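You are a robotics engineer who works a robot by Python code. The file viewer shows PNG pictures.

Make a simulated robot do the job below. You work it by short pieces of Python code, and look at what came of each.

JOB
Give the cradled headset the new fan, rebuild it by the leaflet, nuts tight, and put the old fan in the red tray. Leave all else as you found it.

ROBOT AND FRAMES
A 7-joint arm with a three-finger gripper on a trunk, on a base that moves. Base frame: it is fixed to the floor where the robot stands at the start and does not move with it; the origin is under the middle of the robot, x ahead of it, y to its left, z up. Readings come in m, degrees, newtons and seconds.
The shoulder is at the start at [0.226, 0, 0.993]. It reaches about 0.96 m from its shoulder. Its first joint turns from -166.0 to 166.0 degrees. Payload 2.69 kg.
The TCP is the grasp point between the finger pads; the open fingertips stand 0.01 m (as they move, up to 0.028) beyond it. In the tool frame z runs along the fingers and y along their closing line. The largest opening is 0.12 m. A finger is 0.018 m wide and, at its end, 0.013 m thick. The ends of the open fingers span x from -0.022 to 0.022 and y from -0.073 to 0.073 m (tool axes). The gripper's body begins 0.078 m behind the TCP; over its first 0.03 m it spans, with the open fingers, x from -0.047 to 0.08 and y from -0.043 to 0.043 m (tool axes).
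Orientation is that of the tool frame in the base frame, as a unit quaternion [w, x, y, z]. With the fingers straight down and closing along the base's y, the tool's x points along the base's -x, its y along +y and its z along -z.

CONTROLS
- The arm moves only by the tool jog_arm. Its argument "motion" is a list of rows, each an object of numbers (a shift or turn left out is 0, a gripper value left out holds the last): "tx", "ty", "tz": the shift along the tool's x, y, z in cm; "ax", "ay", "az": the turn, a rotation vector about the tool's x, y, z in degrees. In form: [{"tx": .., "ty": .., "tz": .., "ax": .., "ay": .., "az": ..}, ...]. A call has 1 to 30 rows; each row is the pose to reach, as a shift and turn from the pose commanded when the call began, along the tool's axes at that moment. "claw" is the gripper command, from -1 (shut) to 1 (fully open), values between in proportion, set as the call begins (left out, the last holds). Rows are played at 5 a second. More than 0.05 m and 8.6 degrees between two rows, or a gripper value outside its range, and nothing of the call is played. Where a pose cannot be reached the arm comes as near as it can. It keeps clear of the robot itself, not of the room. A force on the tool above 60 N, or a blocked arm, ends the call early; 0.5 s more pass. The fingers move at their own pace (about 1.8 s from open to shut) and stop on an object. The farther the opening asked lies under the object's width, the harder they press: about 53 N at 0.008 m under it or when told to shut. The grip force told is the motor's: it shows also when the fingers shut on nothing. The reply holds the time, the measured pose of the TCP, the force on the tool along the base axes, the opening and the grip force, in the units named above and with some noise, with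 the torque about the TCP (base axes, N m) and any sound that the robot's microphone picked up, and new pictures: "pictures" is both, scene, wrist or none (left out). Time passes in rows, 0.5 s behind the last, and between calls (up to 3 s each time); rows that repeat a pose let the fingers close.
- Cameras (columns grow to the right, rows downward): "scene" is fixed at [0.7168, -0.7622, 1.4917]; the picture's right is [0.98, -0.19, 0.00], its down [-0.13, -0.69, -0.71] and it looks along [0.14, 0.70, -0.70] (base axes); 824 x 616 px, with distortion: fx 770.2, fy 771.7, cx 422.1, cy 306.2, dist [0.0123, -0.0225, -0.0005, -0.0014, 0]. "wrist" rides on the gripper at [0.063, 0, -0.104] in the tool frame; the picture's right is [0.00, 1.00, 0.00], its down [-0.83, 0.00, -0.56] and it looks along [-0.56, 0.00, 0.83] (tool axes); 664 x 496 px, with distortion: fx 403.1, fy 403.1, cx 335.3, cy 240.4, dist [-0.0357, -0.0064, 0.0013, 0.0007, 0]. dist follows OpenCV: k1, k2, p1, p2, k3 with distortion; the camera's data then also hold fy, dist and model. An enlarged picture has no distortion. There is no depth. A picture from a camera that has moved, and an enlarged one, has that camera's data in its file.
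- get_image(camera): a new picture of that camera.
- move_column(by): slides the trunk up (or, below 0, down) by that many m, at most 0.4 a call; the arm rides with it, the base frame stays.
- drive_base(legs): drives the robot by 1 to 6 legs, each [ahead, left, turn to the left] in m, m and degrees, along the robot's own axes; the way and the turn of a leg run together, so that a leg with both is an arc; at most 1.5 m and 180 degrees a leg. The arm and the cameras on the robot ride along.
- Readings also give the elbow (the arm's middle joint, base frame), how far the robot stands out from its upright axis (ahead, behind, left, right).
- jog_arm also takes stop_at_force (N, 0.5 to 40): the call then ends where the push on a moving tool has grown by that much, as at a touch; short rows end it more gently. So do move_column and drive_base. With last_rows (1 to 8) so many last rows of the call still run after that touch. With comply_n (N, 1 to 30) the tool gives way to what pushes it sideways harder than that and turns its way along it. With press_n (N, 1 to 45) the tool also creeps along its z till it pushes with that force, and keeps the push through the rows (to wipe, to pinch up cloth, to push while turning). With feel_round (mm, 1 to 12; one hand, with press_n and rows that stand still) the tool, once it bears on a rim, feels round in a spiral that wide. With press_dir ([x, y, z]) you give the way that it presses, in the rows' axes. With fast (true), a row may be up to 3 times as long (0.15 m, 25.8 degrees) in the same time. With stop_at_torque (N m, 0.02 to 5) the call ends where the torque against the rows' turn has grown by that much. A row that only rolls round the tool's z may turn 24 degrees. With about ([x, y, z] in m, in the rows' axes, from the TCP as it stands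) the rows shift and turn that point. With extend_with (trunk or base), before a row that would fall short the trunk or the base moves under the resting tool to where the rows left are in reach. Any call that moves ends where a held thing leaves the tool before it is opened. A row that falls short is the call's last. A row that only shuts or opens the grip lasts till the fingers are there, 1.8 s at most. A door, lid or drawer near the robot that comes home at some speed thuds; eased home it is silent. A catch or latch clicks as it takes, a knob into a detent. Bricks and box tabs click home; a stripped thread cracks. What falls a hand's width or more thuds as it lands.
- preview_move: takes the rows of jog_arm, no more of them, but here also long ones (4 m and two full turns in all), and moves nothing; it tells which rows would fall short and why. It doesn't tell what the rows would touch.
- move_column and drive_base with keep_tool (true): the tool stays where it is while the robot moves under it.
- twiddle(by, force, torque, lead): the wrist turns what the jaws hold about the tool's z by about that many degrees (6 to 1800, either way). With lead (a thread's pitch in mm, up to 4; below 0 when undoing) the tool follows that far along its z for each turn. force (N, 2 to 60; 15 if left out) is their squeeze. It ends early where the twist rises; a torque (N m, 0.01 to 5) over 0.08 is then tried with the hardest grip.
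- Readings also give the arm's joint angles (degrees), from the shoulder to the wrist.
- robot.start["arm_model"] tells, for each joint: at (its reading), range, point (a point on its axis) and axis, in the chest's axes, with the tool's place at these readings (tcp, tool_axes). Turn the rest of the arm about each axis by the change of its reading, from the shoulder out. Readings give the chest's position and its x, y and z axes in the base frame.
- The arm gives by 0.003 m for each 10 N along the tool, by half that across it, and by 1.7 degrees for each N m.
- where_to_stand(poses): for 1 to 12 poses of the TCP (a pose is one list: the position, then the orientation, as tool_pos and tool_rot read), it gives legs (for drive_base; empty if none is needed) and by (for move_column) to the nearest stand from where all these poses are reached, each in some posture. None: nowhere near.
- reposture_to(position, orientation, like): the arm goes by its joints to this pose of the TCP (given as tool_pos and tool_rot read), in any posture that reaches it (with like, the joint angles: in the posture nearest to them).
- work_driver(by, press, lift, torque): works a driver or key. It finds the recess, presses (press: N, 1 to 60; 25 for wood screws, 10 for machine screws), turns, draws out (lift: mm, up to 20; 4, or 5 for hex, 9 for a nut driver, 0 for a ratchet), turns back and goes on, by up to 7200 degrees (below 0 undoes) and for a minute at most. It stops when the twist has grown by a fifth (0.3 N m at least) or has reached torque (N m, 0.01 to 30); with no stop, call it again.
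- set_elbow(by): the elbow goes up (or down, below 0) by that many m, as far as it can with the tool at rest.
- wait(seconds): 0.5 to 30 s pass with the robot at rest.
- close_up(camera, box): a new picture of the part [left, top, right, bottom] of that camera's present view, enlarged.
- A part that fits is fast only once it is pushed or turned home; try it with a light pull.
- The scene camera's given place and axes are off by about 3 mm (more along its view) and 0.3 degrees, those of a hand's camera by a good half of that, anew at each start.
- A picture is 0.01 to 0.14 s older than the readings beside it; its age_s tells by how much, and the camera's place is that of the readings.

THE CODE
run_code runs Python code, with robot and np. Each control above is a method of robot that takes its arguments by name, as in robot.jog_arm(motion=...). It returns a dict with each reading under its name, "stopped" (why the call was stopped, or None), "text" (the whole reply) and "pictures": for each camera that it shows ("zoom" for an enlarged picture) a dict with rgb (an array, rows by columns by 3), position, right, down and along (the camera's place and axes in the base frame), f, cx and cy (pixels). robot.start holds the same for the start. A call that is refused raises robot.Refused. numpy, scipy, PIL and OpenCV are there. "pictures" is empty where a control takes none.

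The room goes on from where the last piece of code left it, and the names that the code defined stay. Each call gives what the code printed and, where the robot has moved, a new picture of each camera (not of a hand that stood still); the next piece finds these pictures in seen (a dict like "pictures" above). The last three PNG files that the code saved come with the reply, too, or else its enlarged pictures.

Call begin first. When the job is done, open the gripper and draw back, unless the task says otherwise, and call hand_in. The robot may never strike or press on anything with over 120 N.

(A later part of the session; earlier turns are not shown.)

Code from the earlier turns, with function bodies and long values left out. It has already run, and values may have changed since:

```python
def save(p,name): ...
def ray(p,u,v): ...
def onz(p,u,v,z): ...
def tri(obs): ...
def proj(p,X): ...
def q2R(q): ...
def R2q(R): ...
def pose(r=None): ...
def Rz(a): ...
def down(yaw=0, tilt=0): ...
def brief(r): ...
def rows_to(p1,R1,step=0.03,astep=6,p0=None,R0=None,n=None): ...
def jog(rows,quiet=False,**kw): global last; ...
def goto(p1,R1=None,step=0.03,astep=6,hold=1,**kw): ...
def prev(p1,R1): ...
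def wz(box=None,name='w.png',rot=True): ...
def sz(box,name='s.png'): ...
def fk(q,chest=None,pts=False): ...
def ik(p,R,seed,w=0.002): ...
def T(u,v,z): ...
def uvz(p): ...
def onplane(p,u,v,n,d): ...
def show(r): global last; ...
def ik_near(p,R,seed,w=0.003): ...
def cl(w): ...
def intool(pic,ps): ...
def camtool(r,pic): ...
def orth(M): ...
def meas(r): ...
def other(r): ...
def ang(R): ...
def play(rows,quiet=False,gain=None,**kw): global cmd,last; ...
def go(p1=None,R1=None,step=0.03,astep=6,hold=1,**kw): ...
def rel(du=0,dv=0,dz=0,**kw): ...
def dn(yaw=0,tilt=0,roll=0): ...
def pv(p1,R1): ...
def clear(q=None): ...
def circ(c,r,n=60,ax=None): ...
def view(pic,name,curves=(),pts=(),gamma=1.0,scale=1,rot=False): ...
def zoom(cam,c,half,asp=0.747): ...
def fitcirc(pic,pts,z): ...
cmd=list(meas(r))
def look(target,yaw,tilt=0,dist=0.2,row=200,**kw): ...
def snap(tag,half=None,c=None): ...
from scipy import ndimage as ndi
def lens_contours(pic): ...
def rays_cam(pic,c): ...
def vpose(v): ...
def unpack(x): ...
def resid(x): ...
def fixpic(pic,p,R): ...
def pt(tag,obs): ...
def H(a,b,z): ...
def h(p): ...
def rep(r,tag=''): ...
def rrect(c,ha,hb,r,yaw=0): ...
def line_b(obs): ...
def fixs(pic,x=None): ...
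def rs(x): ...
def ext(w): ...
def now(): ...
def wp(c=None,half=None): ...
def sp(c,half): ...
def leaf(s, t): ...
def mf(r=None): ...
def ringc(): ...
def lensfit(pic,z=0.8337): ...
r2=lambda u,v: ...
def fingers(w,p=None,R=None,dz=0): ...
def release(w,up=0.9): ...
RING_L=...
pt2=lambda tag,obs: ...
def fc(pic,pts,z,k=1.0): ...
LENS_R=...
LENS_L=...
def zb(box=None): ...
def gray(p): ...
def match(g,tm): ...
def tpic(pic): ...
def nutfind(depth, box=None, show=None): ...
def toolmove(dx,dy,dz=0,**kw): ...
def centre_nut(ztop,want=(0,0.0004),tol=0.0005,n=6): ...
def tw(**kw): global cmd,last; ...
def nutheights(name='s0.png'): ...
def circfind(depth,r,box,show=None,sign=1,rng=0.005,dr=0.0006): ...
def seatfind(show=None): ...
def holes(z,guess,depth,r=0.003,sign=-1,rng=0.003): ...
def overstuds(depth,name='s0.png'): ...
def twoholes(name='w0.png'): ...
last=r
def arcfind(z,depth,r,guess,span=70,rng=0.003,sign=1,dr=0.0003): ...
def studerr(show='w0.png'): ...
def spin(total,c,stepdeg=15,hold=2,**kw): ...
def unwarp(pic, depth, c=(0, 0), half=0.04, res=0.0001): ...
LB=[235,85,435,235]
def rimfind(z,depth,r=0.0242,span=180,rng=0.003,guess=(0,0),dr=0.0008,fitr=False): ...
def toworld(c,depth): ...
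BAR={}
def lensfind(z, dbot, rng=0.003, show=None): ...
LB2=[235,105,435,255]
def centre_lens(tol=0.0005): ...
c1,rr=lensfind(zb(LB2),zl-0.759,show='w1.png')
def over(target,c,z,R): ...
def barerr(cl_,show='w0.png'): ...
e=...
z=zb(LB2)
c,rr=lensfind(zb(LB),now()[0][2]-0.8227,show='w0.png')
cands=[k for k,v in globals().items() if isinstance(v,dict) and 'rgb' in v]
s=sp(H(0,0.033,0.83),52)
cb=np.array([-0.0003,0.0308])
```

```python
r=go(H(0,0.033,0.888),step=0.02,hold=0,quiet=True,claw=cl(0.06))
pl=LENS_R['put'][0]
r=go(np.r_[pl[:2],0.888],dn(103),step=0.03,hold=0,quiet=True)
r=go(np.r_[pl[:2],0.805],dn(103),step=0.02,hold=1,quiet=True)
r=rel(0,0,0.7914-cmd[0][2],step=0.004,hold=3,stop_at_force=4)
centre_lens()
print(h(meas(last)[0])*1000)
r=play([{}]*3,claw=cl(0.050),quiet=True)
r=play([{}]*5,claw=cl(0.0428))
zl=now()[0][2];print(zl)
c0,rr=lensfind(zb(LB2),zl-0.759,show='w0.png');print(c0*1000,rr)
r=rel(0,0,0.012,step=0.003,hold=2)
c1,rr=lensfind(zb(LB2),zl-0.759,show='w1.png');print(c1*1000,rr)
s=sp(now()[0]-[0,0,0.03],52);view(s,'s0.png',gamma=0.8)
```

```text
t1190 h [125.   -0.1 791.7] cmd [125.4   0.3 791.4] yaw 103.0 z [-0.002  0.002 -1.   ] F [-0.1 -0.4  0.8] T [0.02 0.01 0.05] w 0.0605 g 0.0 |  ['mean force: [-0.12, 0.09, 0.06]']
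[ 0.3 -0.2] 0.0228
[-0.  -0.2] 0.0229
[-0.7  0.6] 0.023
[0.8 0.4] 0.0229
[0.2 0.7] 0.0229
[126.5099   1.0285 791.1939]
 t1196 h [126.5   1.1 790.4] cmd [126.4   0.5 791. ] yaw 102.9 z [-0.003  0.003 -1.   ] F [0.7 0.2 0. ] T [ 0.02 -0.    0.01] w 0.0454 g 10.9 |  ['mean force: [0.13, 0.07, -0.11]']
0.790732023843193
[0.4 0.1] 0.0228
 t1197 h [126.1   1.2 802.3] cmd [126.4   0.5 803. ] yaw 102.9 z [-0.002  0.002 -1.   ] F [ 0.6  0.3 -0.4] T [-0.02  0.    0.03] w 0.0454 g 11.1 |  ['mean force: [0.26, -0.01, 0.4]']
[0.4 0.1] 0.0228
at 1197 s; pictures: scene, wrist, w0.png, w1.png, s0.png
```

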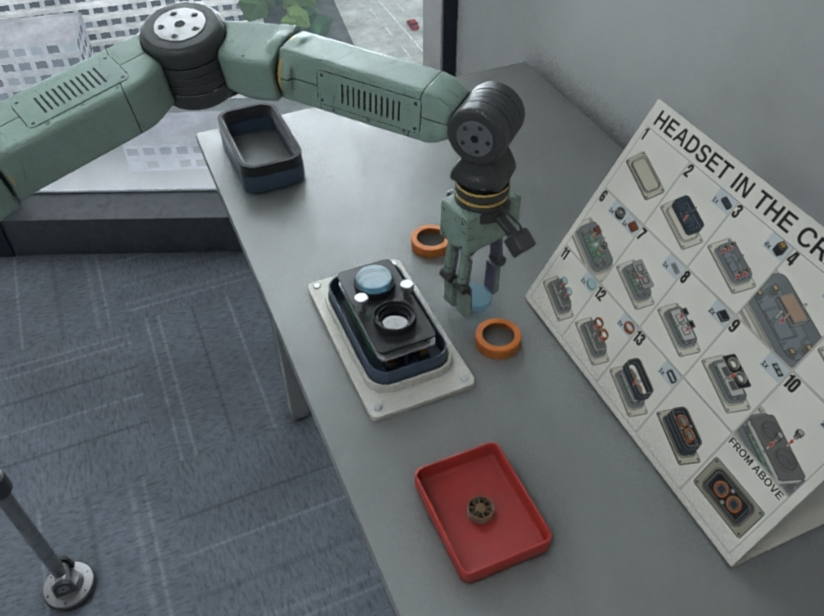

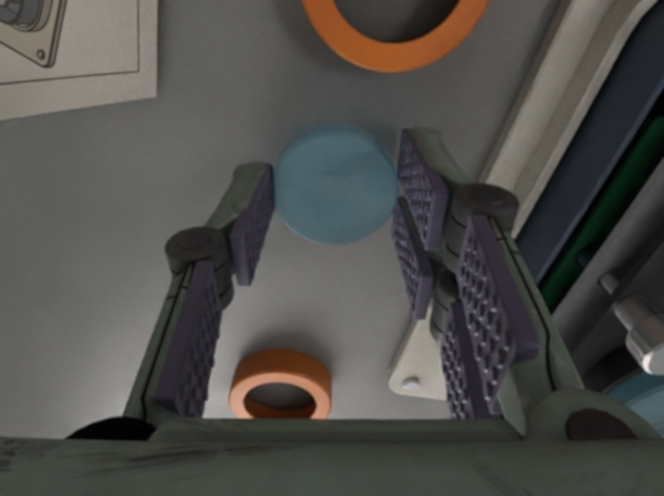

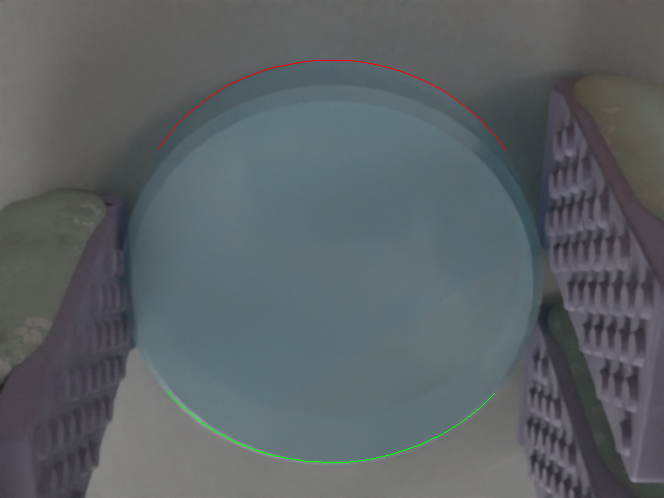

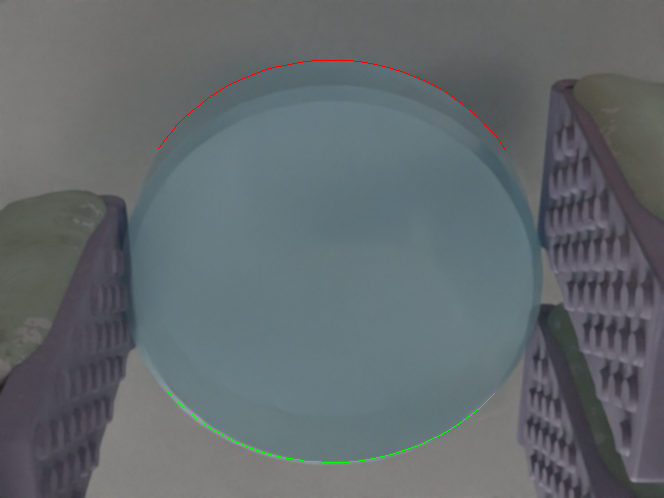

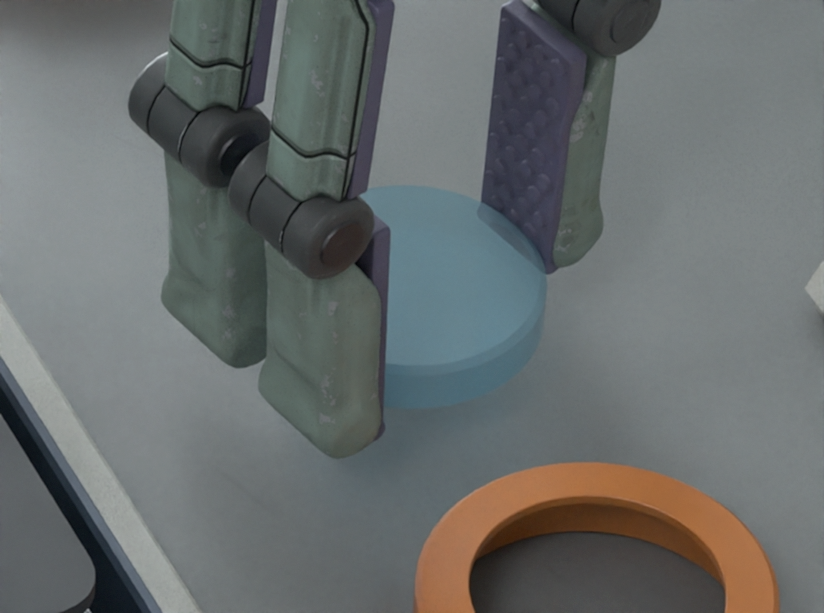

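```python
p=cmd[0].copy();p[2]=0.888
r=go(p,step=0.015,hold=0,quiet=True)
r=go(over(BAR['R'],c1,0.888,dn(103)),dn(103),step=0.015,hold=0,quiet=True)
r=go(over(BAR['R'],c1,0.868,dn(103)),dn(103),step=0.005,hold=3)
e=barerr(c1);print(e*1000)
r=rel(0,0,0.862-cmd[0][2],step=0.002,hold=3)
e=barerr(c1);print(e*1000)
for i in range(4):
    if np.linalg.norm(e)<0.0005: break
    r=toolmove(*(e*0.8),quiet=True);e=barerr(c1);print(e*1000)
pk=cmd[0].copy()
if np.linalg.norm(e)<0.0007:
    r=rel(0,0,0.8530-cmd[0][2],step=0.0007,hold=0,stop_at_force=2)
z=zb(LB2);view(z,'w1.png',gamma=0.7)
s=sp(H(0,-0.033,0.83),52);view(s,'s0.png',gamma=0.8)
```

```text
t1203 h [ -0.7 -33.5 868.2] cmd [ -0.7 -33.1 868. ] yaw 102.9 z [-0.003  0.002 -1.   ] F [ 0.   0.2 -1.1] T [-0.01 -0.03 -0.01] w 0.0454 g 11.3 |  ['mean force: [-0.28, 0.45, 0.13]']
[-0.7  0.6]
 t1204 h [ -0.4 -33.2 861. ] cmd [ -0.7 -33.1 862. ] yaw 102.9 z [-0.003  0.002 -1.   ] F [-0.6  0.5  0. ] T [-0.01  0.01  0.  ] w 0.0454 g 11.1 |  ['mean force: [0.05, -0.22, -0.08]']
[ 0.3 -0.4]
[ 0.2 -0.3]
 t1208 h [ -0.2 -33.  856. ] cmd [ -0.2 -33.  856. ] yaw 102.9 z [-0.002  0.002 -1.   ] F [-0.9 -0.2 -0.2] T [-0.01  0.01  0.01] w 0.0454 g 10.7 | stopped in row 10: the force on the tool changed by as much as was ask []
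at 1208 s; pictures: scene, wrist, w0.png, w1.png, s0.png
```

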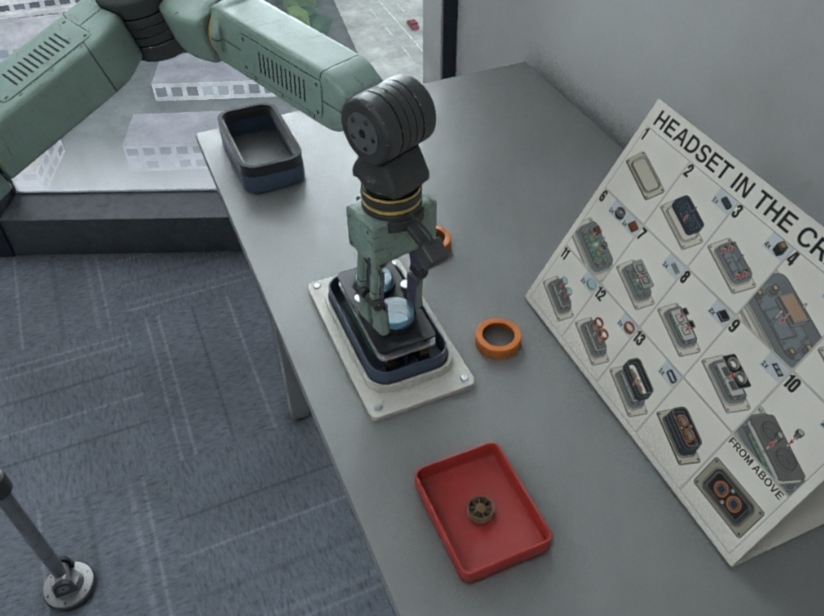

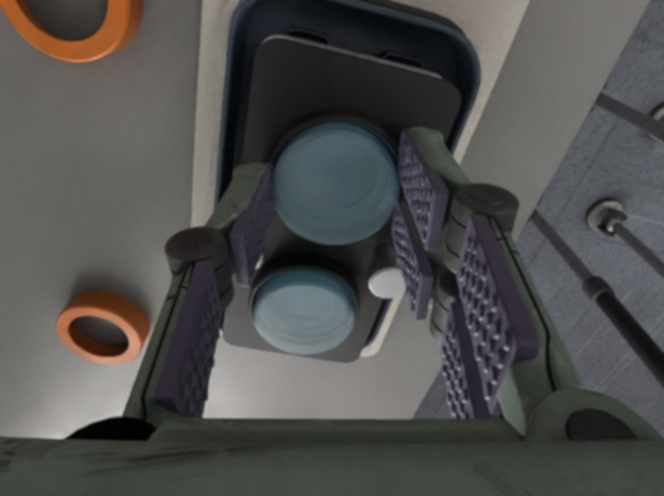

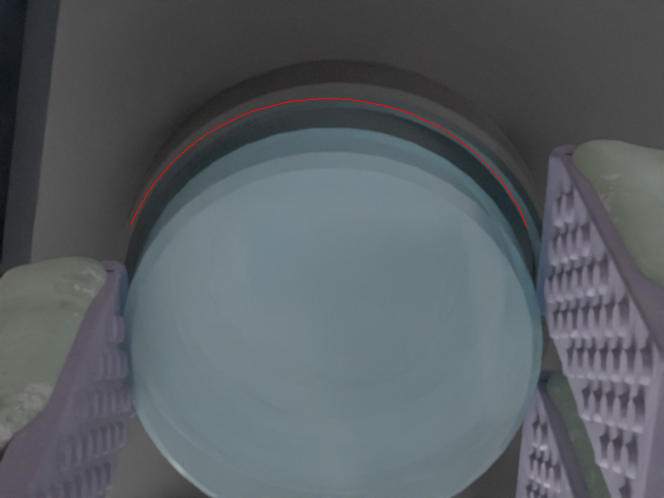

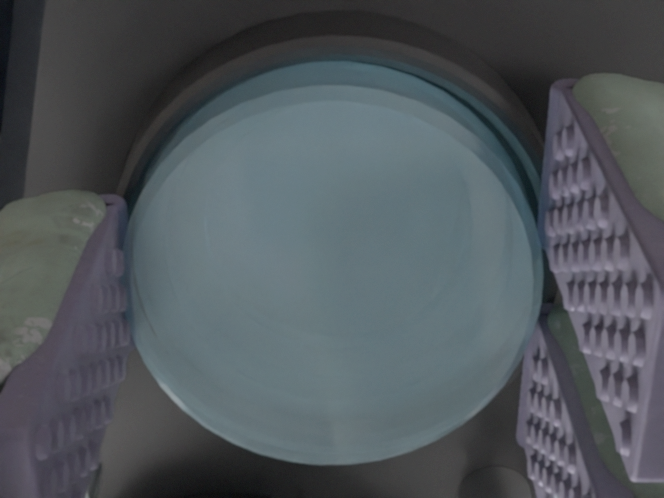

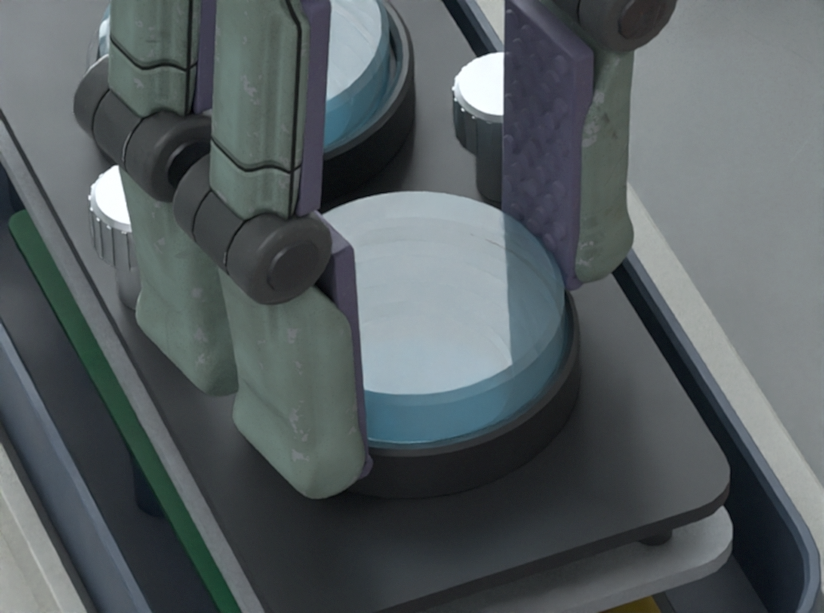

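```python
r=go(np.r_[H(-0.0008,-0.0332,0)[:2],0.8540],step=0.0006,hold=4,gain=0)
print(mf())
z=zb(LB2);view(z,'w1.png',gamma=0.7)
r=play([{}]*4,claw=cl(0.058))
r=rel(0,0,0.015,step=0.005,hold=2)
c,rr=lensfind(zb(LB),now()[0][2]-0.8235,show='w0.png');print(c*1000,rr,h(toworld(c,0.04))*1000)
r=go(H(0.0,-0.033,0.895),step=0.02,hold=0,quiet=True,claw=cl(0.074))
pl=RING_L['put'][0]
r=go(np.r_[pl[:2],0.895],dn(77),step=0.03,hold=0,quiet=True)
r=go(np.r_[pl[:2],0.815],dn(77),step=0.02,hold=3)
s=sp(H(0,0,0.83),69);view(s,'s0.png',gamma=0.7,scale=1.4,curves=[circ(H(-0.0003,0.0308,0.8268),0.0243),circ(H(-0.0003,0.0308,0.8330),0.0217),circ(H(0.0003,-0.0345,0.8268),0.0243),circ(H(0.0003,-0.0345,0.8330),0.0217)])
```

```text
t1210 h [ -1.7 -33.  855.7] cmd [ -0.8 -33.2 854. ] yaw 103.0 z [ 0.     0.001 -1.   ] F [ 0.5 -1.1  2.2] T [-0.04 -0.01 -0.02] w 0.0454 g 10.8 |  ['mean force: [1.52, -0.47, 2.72]']
[ 1.3802 -0.7915  2.72  ]
 t1211 h [ -1.5 -33.3 854.6] cmd [ -0.9 -33.2 854.1] yaw 102.9 z [ 0.001  0.    -1.   ] F [-0.9  0.3 -0.3] T [-0.04 -0.05 -0.02] w 0.0577 g 0.1 |  ['mean force: [0.13, 0.0, 0.5]']
 t1212 h [ -2.2 -34.4 869.6] cmd [ -0.9 -33.2 869.1] yaw 102.9 z [ 0.  0. -1.] F [-0.5  0.2  0.3] T [-0.02  0.    0.02] w 0.0577 g 0.0 |  ['mean force: [0.14, -0.14, -0.07]']
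[ 0.1 -1. ] 0.023 [ -0.611  -33.616  829.3409]
 t1217 h [125.6 141.1 813.2] cmd [125.3 141.  814.6] yaw 77.0 z [-0.003 -0.003 -1.   ] F [-0.9 -0.4 -0.2] T [ 0.    0.   -0.01] w 0.0745 g 0.0 |  ['mean force: [0.02, 0.08, -0.05]']
at 1217 s; pictures: scene, wrist, w1.png, w0.png, s0.png
```

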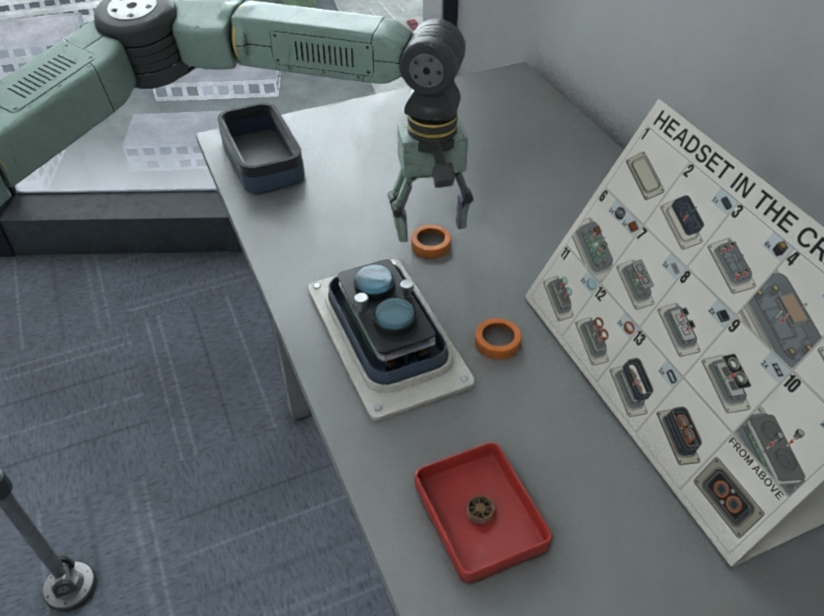

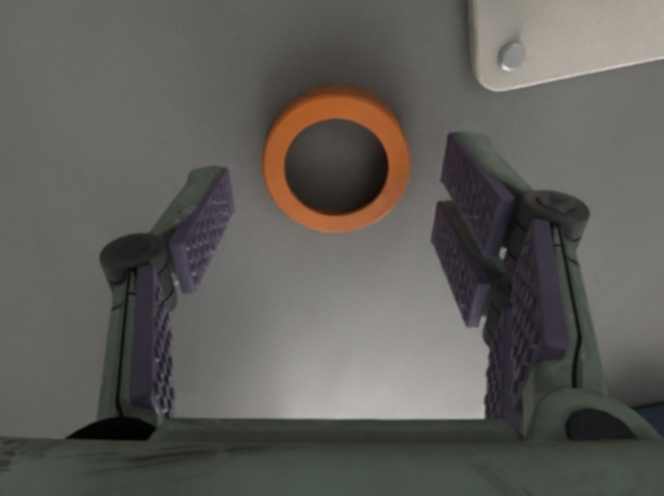

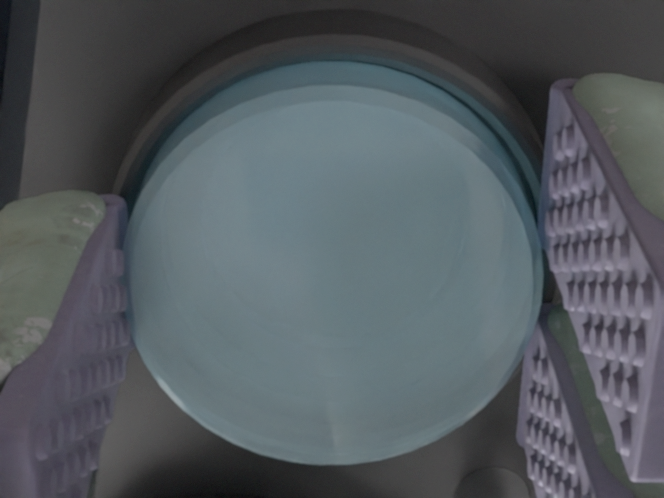

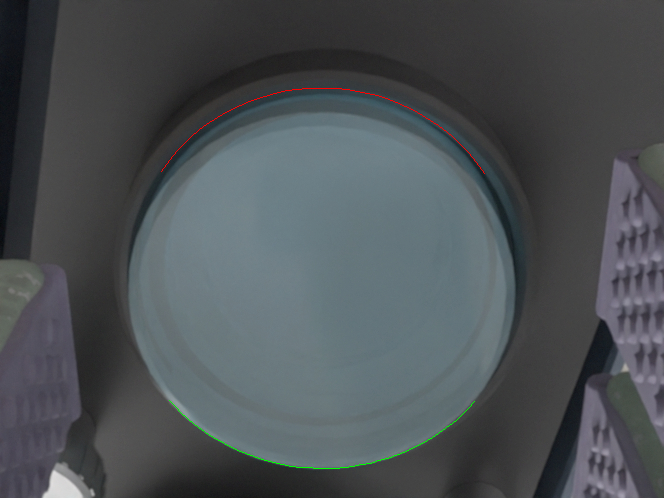

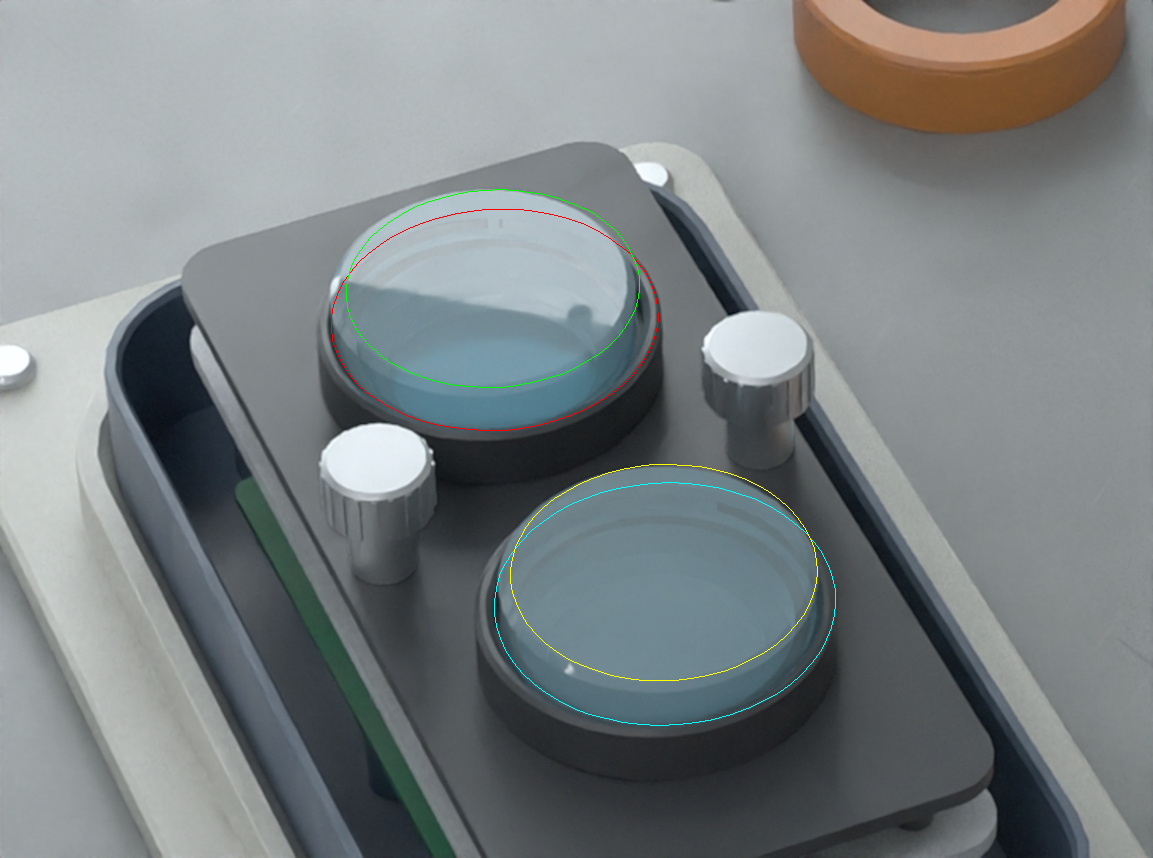

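```python
RB=[205,90,465,285]
def ringfind(z,dbot,hgt=0.015,rng=0.003,show=None):
    z=tpic(z);a=np.asarray(z['rgb']).astype(float)
    s=ndi.gaussian_filter((a[...,0]-a[...,2])/(a.sum(2)+20),1.0)
    t1=np.radians(np.linspace(-55,55,40));t2=np.radians(np.linspace(125,235,40))
    def C(x,y,rr): return np.r_[np.c_[x+rr*np.cos(t1),y+rr*np.sin(t1),np.full(40,dbot-0.0005)],np.c_[x+rr*np.cos(t2),y+rr*np.sin(t2),np.full(40,dbot-hgt+0.0008)]]
    def score(x,y,r):
        i,o=[ndi.map_coordinates(s,proj(z,C(x,y,rr))[:,::-1].T,order=1,mode='nearest') for rr in (r-0.0004,r+0.0004)]
        return np.mean(i-o)
    best=max((score(x,y,r),x,y,r) for r in (0.0284,0.0287,0.029,0.0293) for x in np.arange(-rng,rng+1e-4,0.0003) for y in np.arange(-rng,rng+1e-4,0.0003))
    best=max((score(x,y,r),x,y,r) for r in best[3]+np.array([-1e-4,0,1e-4]) for x in best[1]+np.arange(-0.0003,0.00031,0.0001) for y in best[2]+np.arange(-0.0003,0.00031,0.0001))
    cv=C(*best[1:]);t=np.linspace(0,2*np.pi,60)
    if show: view(z,show,gamma=0.7,curves=[cv[:40],cv[40:],np.c_[best[1]+0.0205*np.cos(t),best[2]+0.0205*np.sin(t),np.full(60,dbot-hgt)]])
    return np.array(best[1:3]),best[3]
def centre_ring(tol=0.0006):
    for i in range(5):
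        c,rr=ringfind(zb(RB),now()[0][2]-0.759,show='w0.png');e=c-np.array([0,0.0002]);print((c*1000).round(2),rr)
        if np.linalg.norm(e)<tol: return
        toolmove(*(e*0.75),quiet=True)
r=rel(0,0,0.7895-cmd[0][2],step=0.005,hold=3,stop_at_force=4)
centre_ring()
print(h(meas(last)[0])*1000, RING_L['w'])
s=sp(now()[0]-[0,0,0.02],52);view(s,'s0.png',gamma=0.8,curves=[circ(np.r_[now()[0][:2],0.774],0.029),circ(np.r_[now()[0][:2],0.759],0.029)])
```

```text
t1219 h [124.7 140.9 789.7] cmd [125.3 141.  789.5] yaw 77.0 z [-0.002 -0.003 -1.   ] F [ 0.3  0.3 -0.3] T [-0.   -0.02 -0.01] w 0.0745 g 0.5 |  ['mean force: [-0.14, 0.04, 0.2]']
[ 2.1 -0.4] 0.0288
[ 1.2 -0.6] 0.0288
[-0.6  1.2] 0.029
[0.1 0.2] 0.0288
[124.4501 139.636  789.5127] 0.0573
at 1222 s; pictures: scene, wrist, w0.png, s0.png
```

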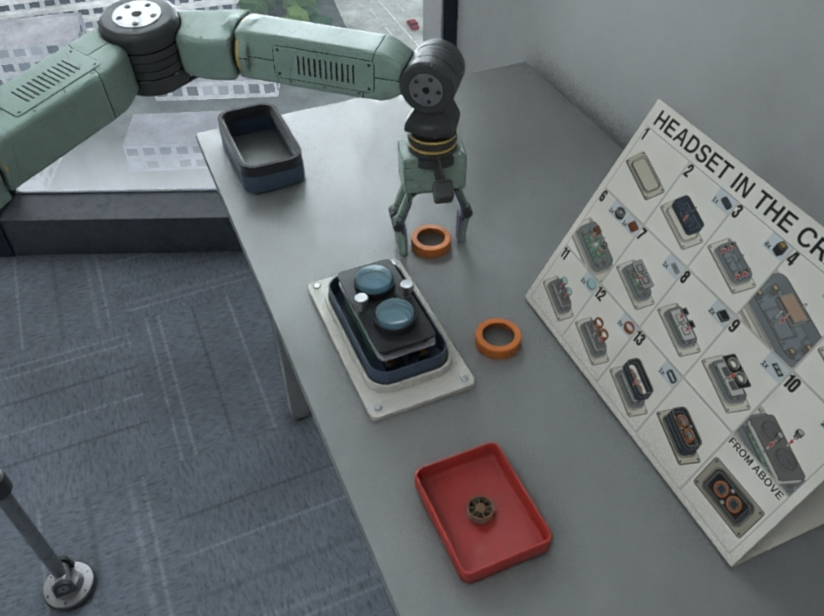

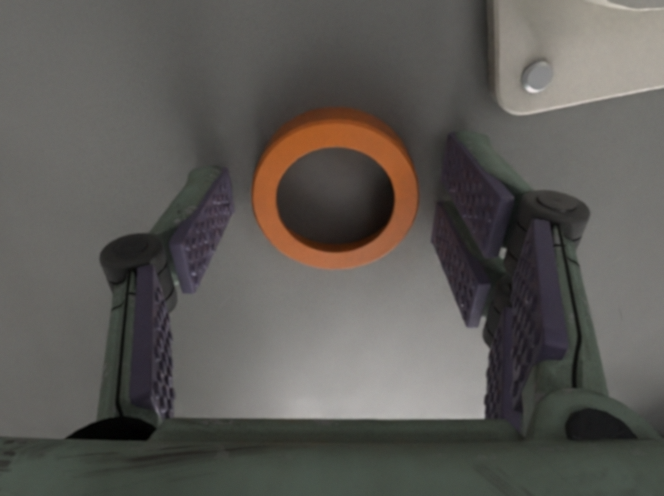

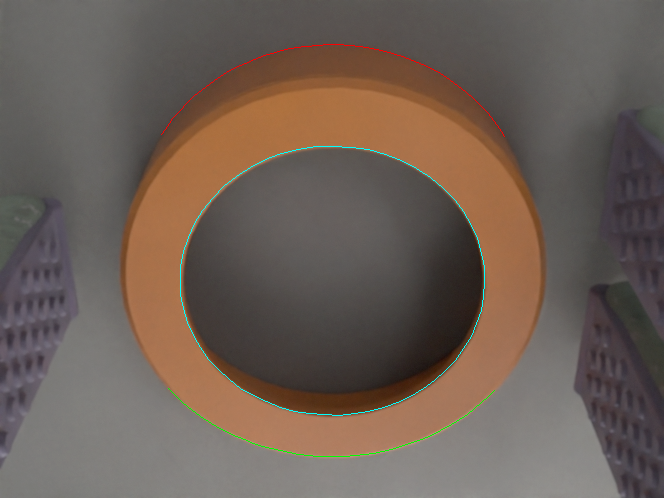

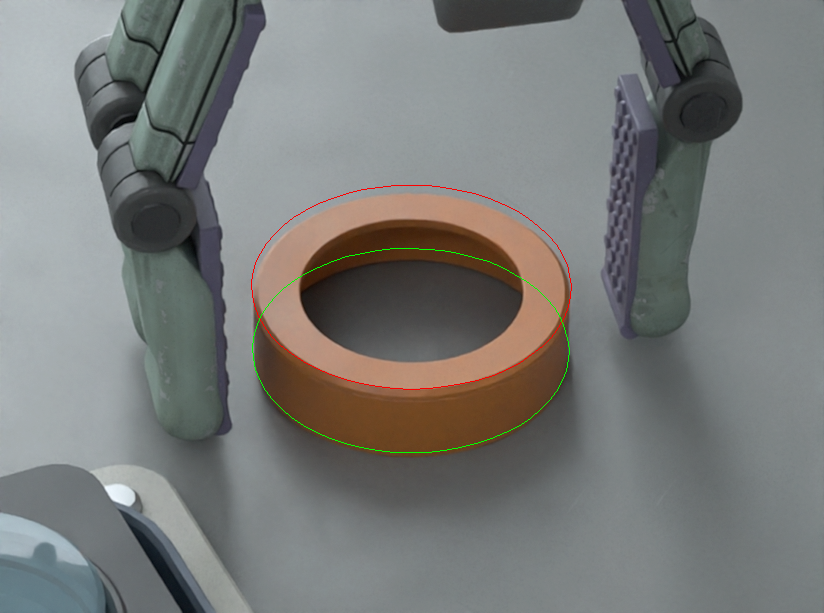

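```python
r=play([{}]*3,claw=cl(0.063),quiet=True)
r=play([{}]*5,claw=cl(0.0525))
zr=now()[0][2];print(zr)
r=rel(0,0,0.012,step=0.003,hold=2)
c1,rr=ringfind(zb(RB),zr-0.759,show='w1.png');print(c1*1000,rr)
p=cmd[0].copy();p[2]=0.888
r=go(p,step=0.015,hold=0,quiet=True)
r=go(over(BAR['L'],c1,0.888,dn(77)),dn(77),step=0.02,hold=0,quiet=True)
r=go(over(BAR['L'],c1,0.880,dn(77)),dn(77),step=0.004,hold=3)
z=zb([205,50,465,245]);dep=now()[0][2]-0.8175
t=np.linspace(0,2*np.pi,80)
view(tpic(z),'w0.png',gamma=0.55,scale=1.5,curves=[np.c_[c1[0]+0.0253*np.cos(t),c1[1]+0.0253*np.sin(t),np.full(80,dep)],np.c_[c1[0]+0.0243*np.cos(t),c1[1]+0.0243*np.sin(t),np.full(80,dep-0.009)],np.c_[c1[0]+0.0226*np.cos(t),c1[1]+0.0226*np.sin(t),np.full(80,dep-0.0145)]])
s=sp(H(0,0.033,0.84),52);view(s,'s0.png',gamma=0.8)
```

```text
t1224 h [124.5 139.6 789.5] cmd [124.9 139.2 789.5] yaw 77.0 z [-0.002 -0.002 -1.   ] F [ 0.2  0.8 -0.3] T [0.02 0.03 0.01] w 0.0576 g 24.4 |  ['mean force: [0.01, 0.13, 0.29]']
0.7895086164079403
 t1226 h [125.3 138.4 800.7] cmd [124.9 139.2 801.5] yaw 76.9 z [-0.002 -0.004 -1.   ] F [-0.2 -0.4  0. ] T [0.01 0.01 0.02] w 0.0576 g 24.7 |  ['mean force: [0.39, 0.44, -0.36]']
[-0.   0.3] 0.0288
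 t1231 h [ -0.7  31.5 880.2] cmd [ -1.1  32.7 880. ] yaw 77.1 z [ 0.004  0.    -1.   ] F [ 0.3 -0.2  0.8] T [0.02 0.03 0.01] w 0.0576 g 24.6 |  ['mean force: [-0.06, 0.08, -0.15]']
at 1231 s; pictures: scene, wrist, w1.png, w0.png, s0.png
```

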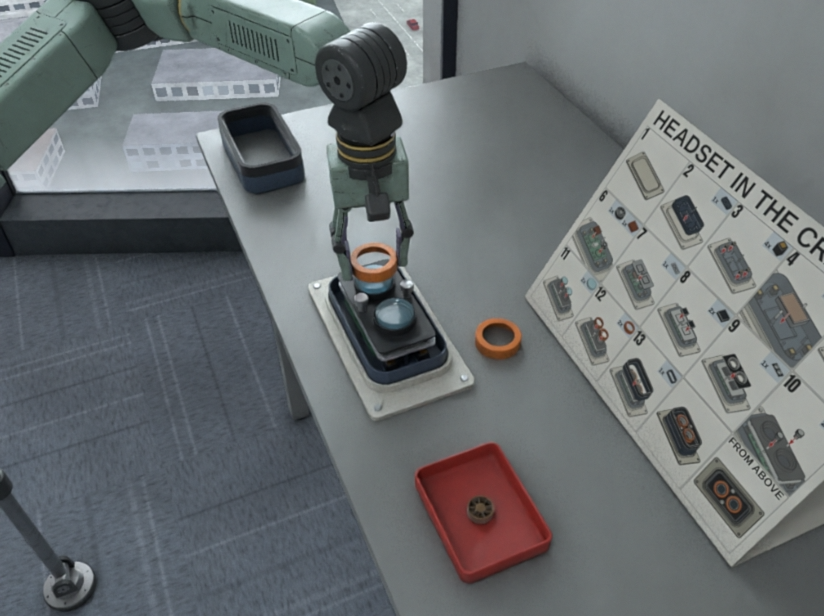

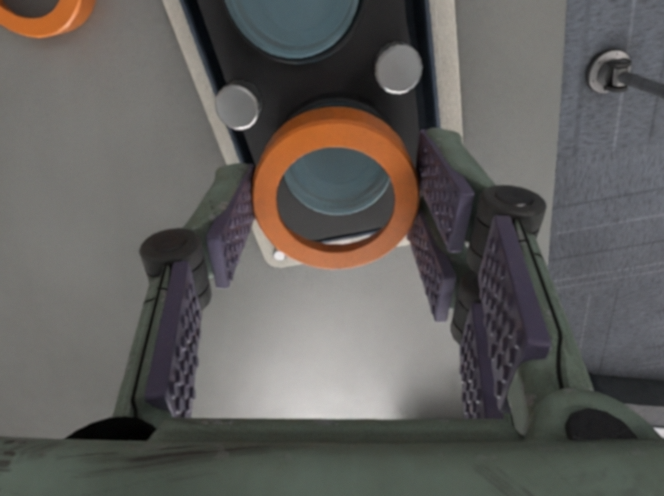

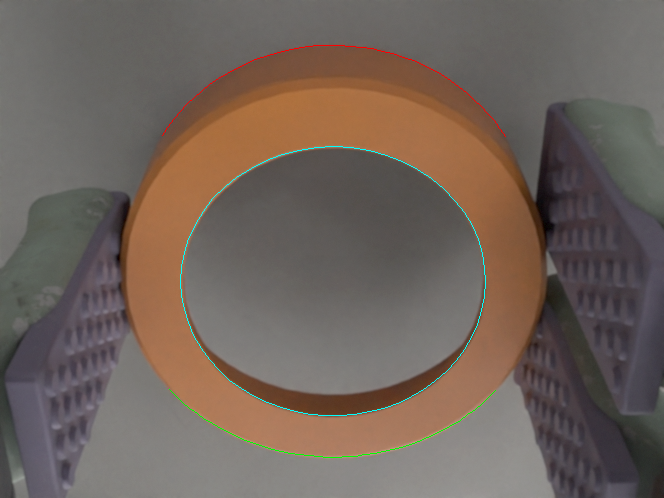

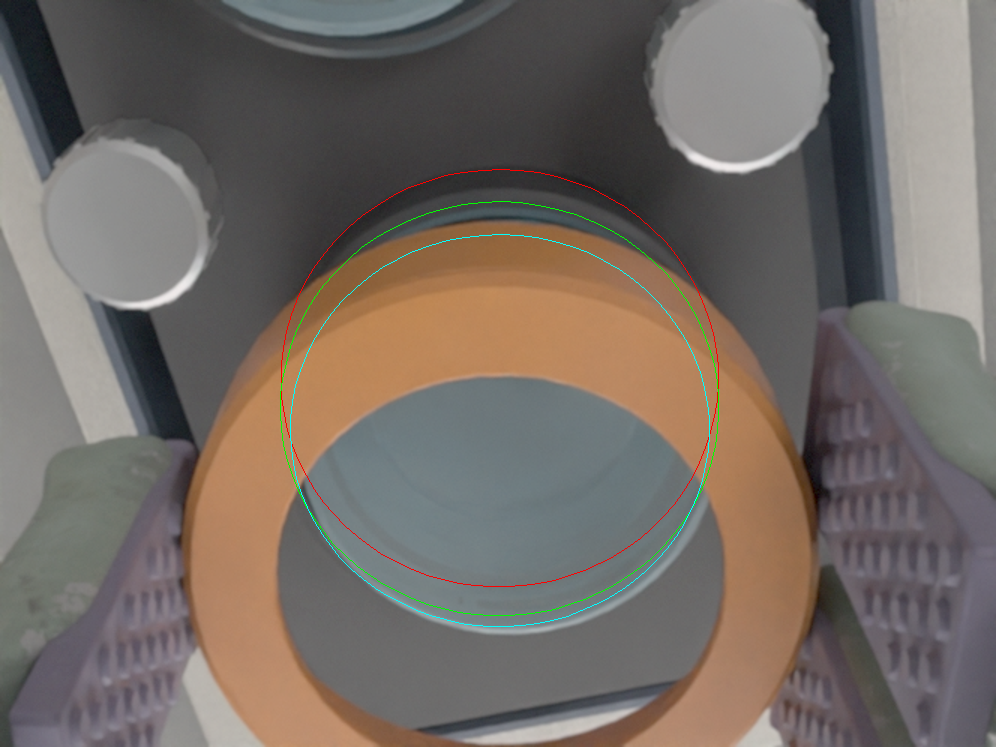

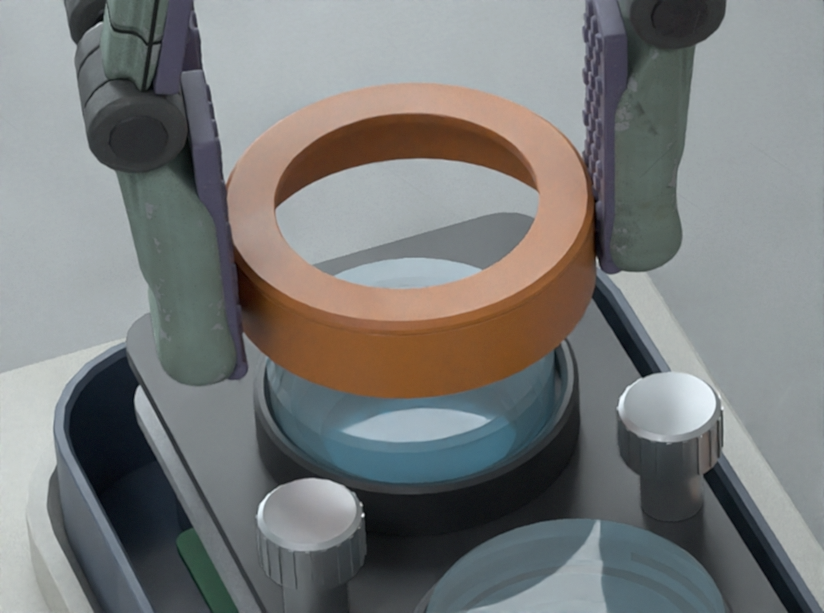

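```python
def lensfar(show='w0.png',span=45):
    z=tpic(zb([205,50,465,245+30]));dep=now()[0][2]-0.832;a=np.asarray(z['rgb']).astype(float)
    s=ndi.gaussian_filter((a[...,1]+a[...,2]-2*a[...,0])/(a.sum(2)+20),1.0);s=np.clip(s,0.0,0.12)
    t2=np.radians(np.linspace(180-span,180+span,50))
    def C(x,y,rr): return np.c_[x+rr*np.cos(t2),y+rr*np.sin(t2),np.full(50,dep)]
    def score(x,y):
        i,o=[ndi.map_coordinates(s,proj(z,C(x,y,rr))[:,::-1].T,order=1,mode='nearest') for rr in (0.0228-0.0005,0.0228+0.0005)]
        return np.mean(i-o)
    best=max((score(x,y),x,y) for x in np.arange(-0.003,0.0031,0.0002) for y in np.arange(-0.003,0.0031,0.0002))
    view(z,show,gamma=0.6,scale=1.3,curves=[C(best[1],best[2],0.0228)])
    return np.array(best[1:])
print(lensfar()*1000)
r=rel(0,0,0.870-cmd[0][2],step=0.003,hold=3);print(lensfar()*1000)
r=rel(0,0,0.861-cmd[0][2],step=0.002,hold=3,stop_at_force=2.5);print(lensfar()*1000)
s=sp(H(0,0.033,0.83),52);view(s,'s0.png',gamma=0.7,scale=1.3)
```

```text
[-0.6  1.2]
 t1232 h [  0.3  33.  869.8] cmd [ -1.1  32.7 870. ] yaw 77.1 z [ 0.004  0.    -1.   ] F [0.4 0.  0. ] T [0.03 0.   0.  ] w 0.0576 g 24.7 |  ['mean force: [-0.12, -0.28, -0.23]']
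[0.8 1.2]
 t1234 h [ -1.4  33.3 860.2] cmd [ -1.1  32.7 861. ] yaw 77.1 z [ 0.004  0.001 -1.   ] F [-1.1  0.6 -1. ] T [0.02 0.01 0.02] w 0.0576 g 24.2 |  ['mean force: [-0.18, -0.28, -0.04]']
[1.4 0.4]
at 1234 s; pictures: scene, wrist, w0.png, s0.png
```

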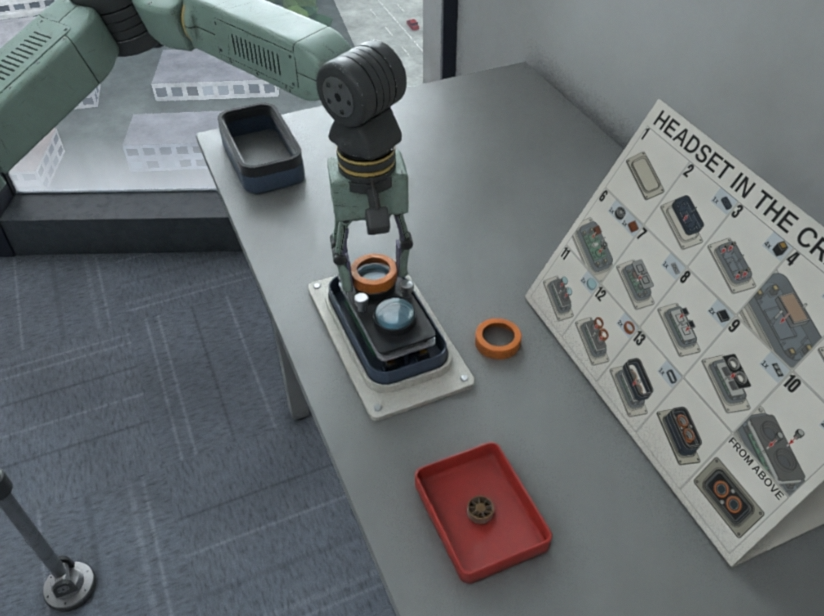

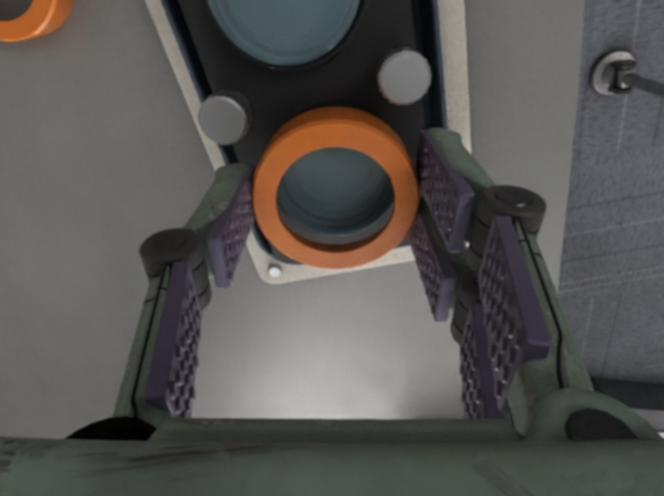

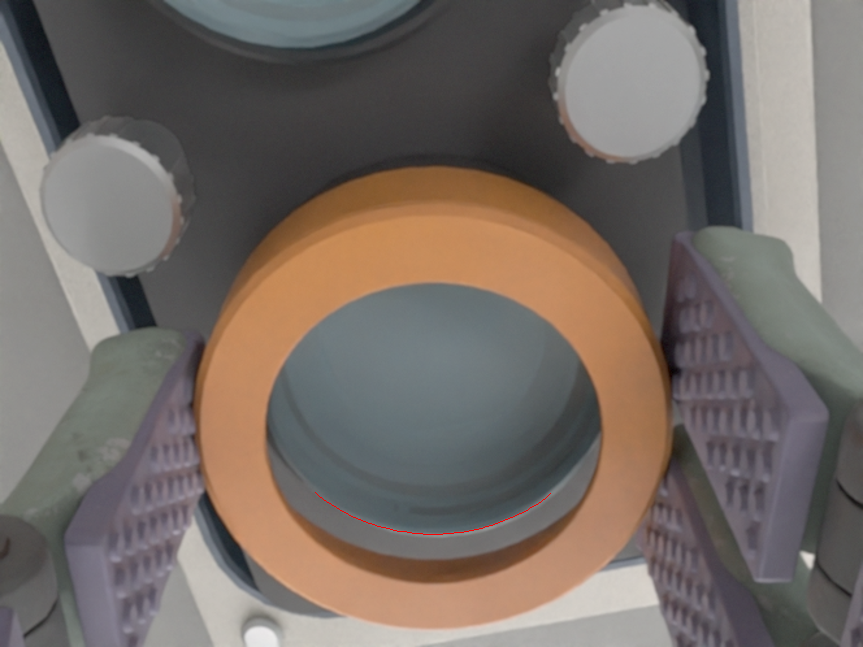

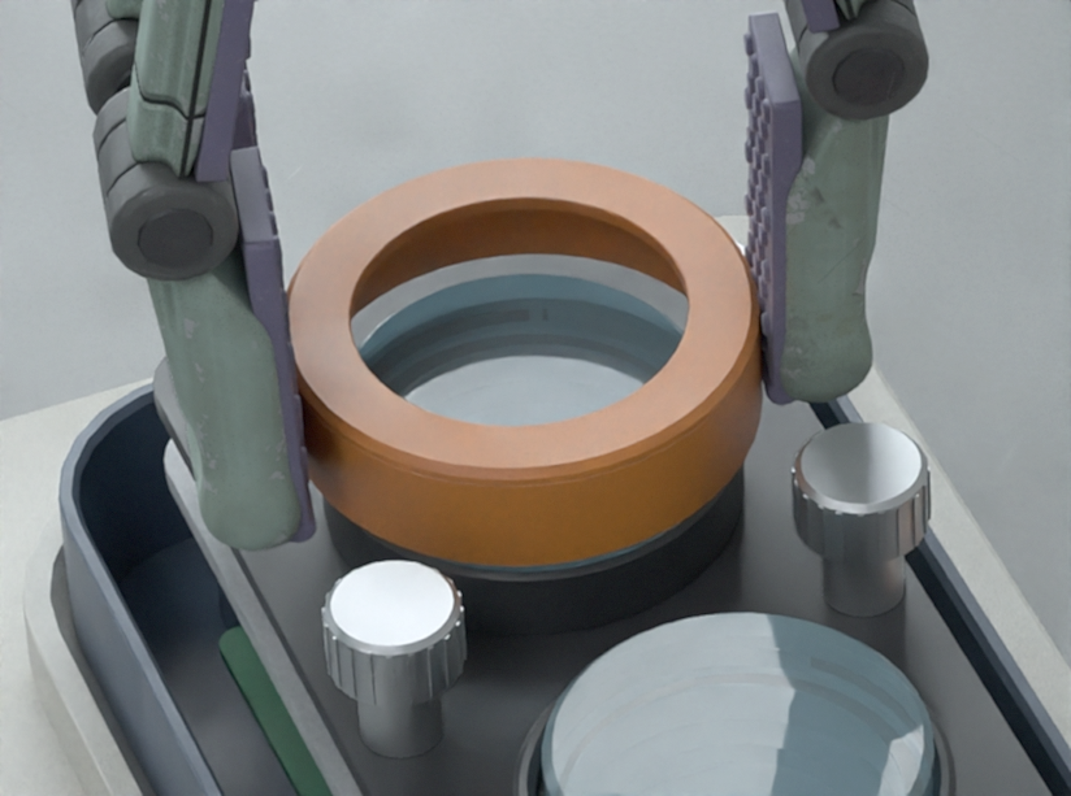

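```python
want=np.array([-0.0003,0.0009])
e=lensfar()-want
for i in range(4):
    if np.linalg.norm(e)<0.0006: break
    r=toolmove(*(e*0.7),quiet=True);e=lensfar()-want;print(e*1000,(h(meas(r)[0])*1000).round(1))
r=rel(0,0,0.8475-cmd[0][2],step=0.0007,hold=0,stop_at_force=3)
print(lensfar()*1000)
s=sp(H(0,0.033,0.83),52);view(s,'s0.png',gamma=0.7,scale=1.3)
```

```text
[-0.1 -0.3] [ -0.9  31.3 861. ]
 t1240 h [ -0.8  31.8 850.4] cmd [ -0.8  31.8 850.4] yaw 77.1 z [ 0.001  0.001 -1.   ] F [0.1 0.3 0.4] T [0.04 0.15 0.02] w 0.0576 g 25.0 | stopped in row 19: the force on the tool changed by as much as was ask ['heard: snap']
[2.4 0.4]
at 1240 s; pictures: scene, wrist, w0.png, s0.png
```

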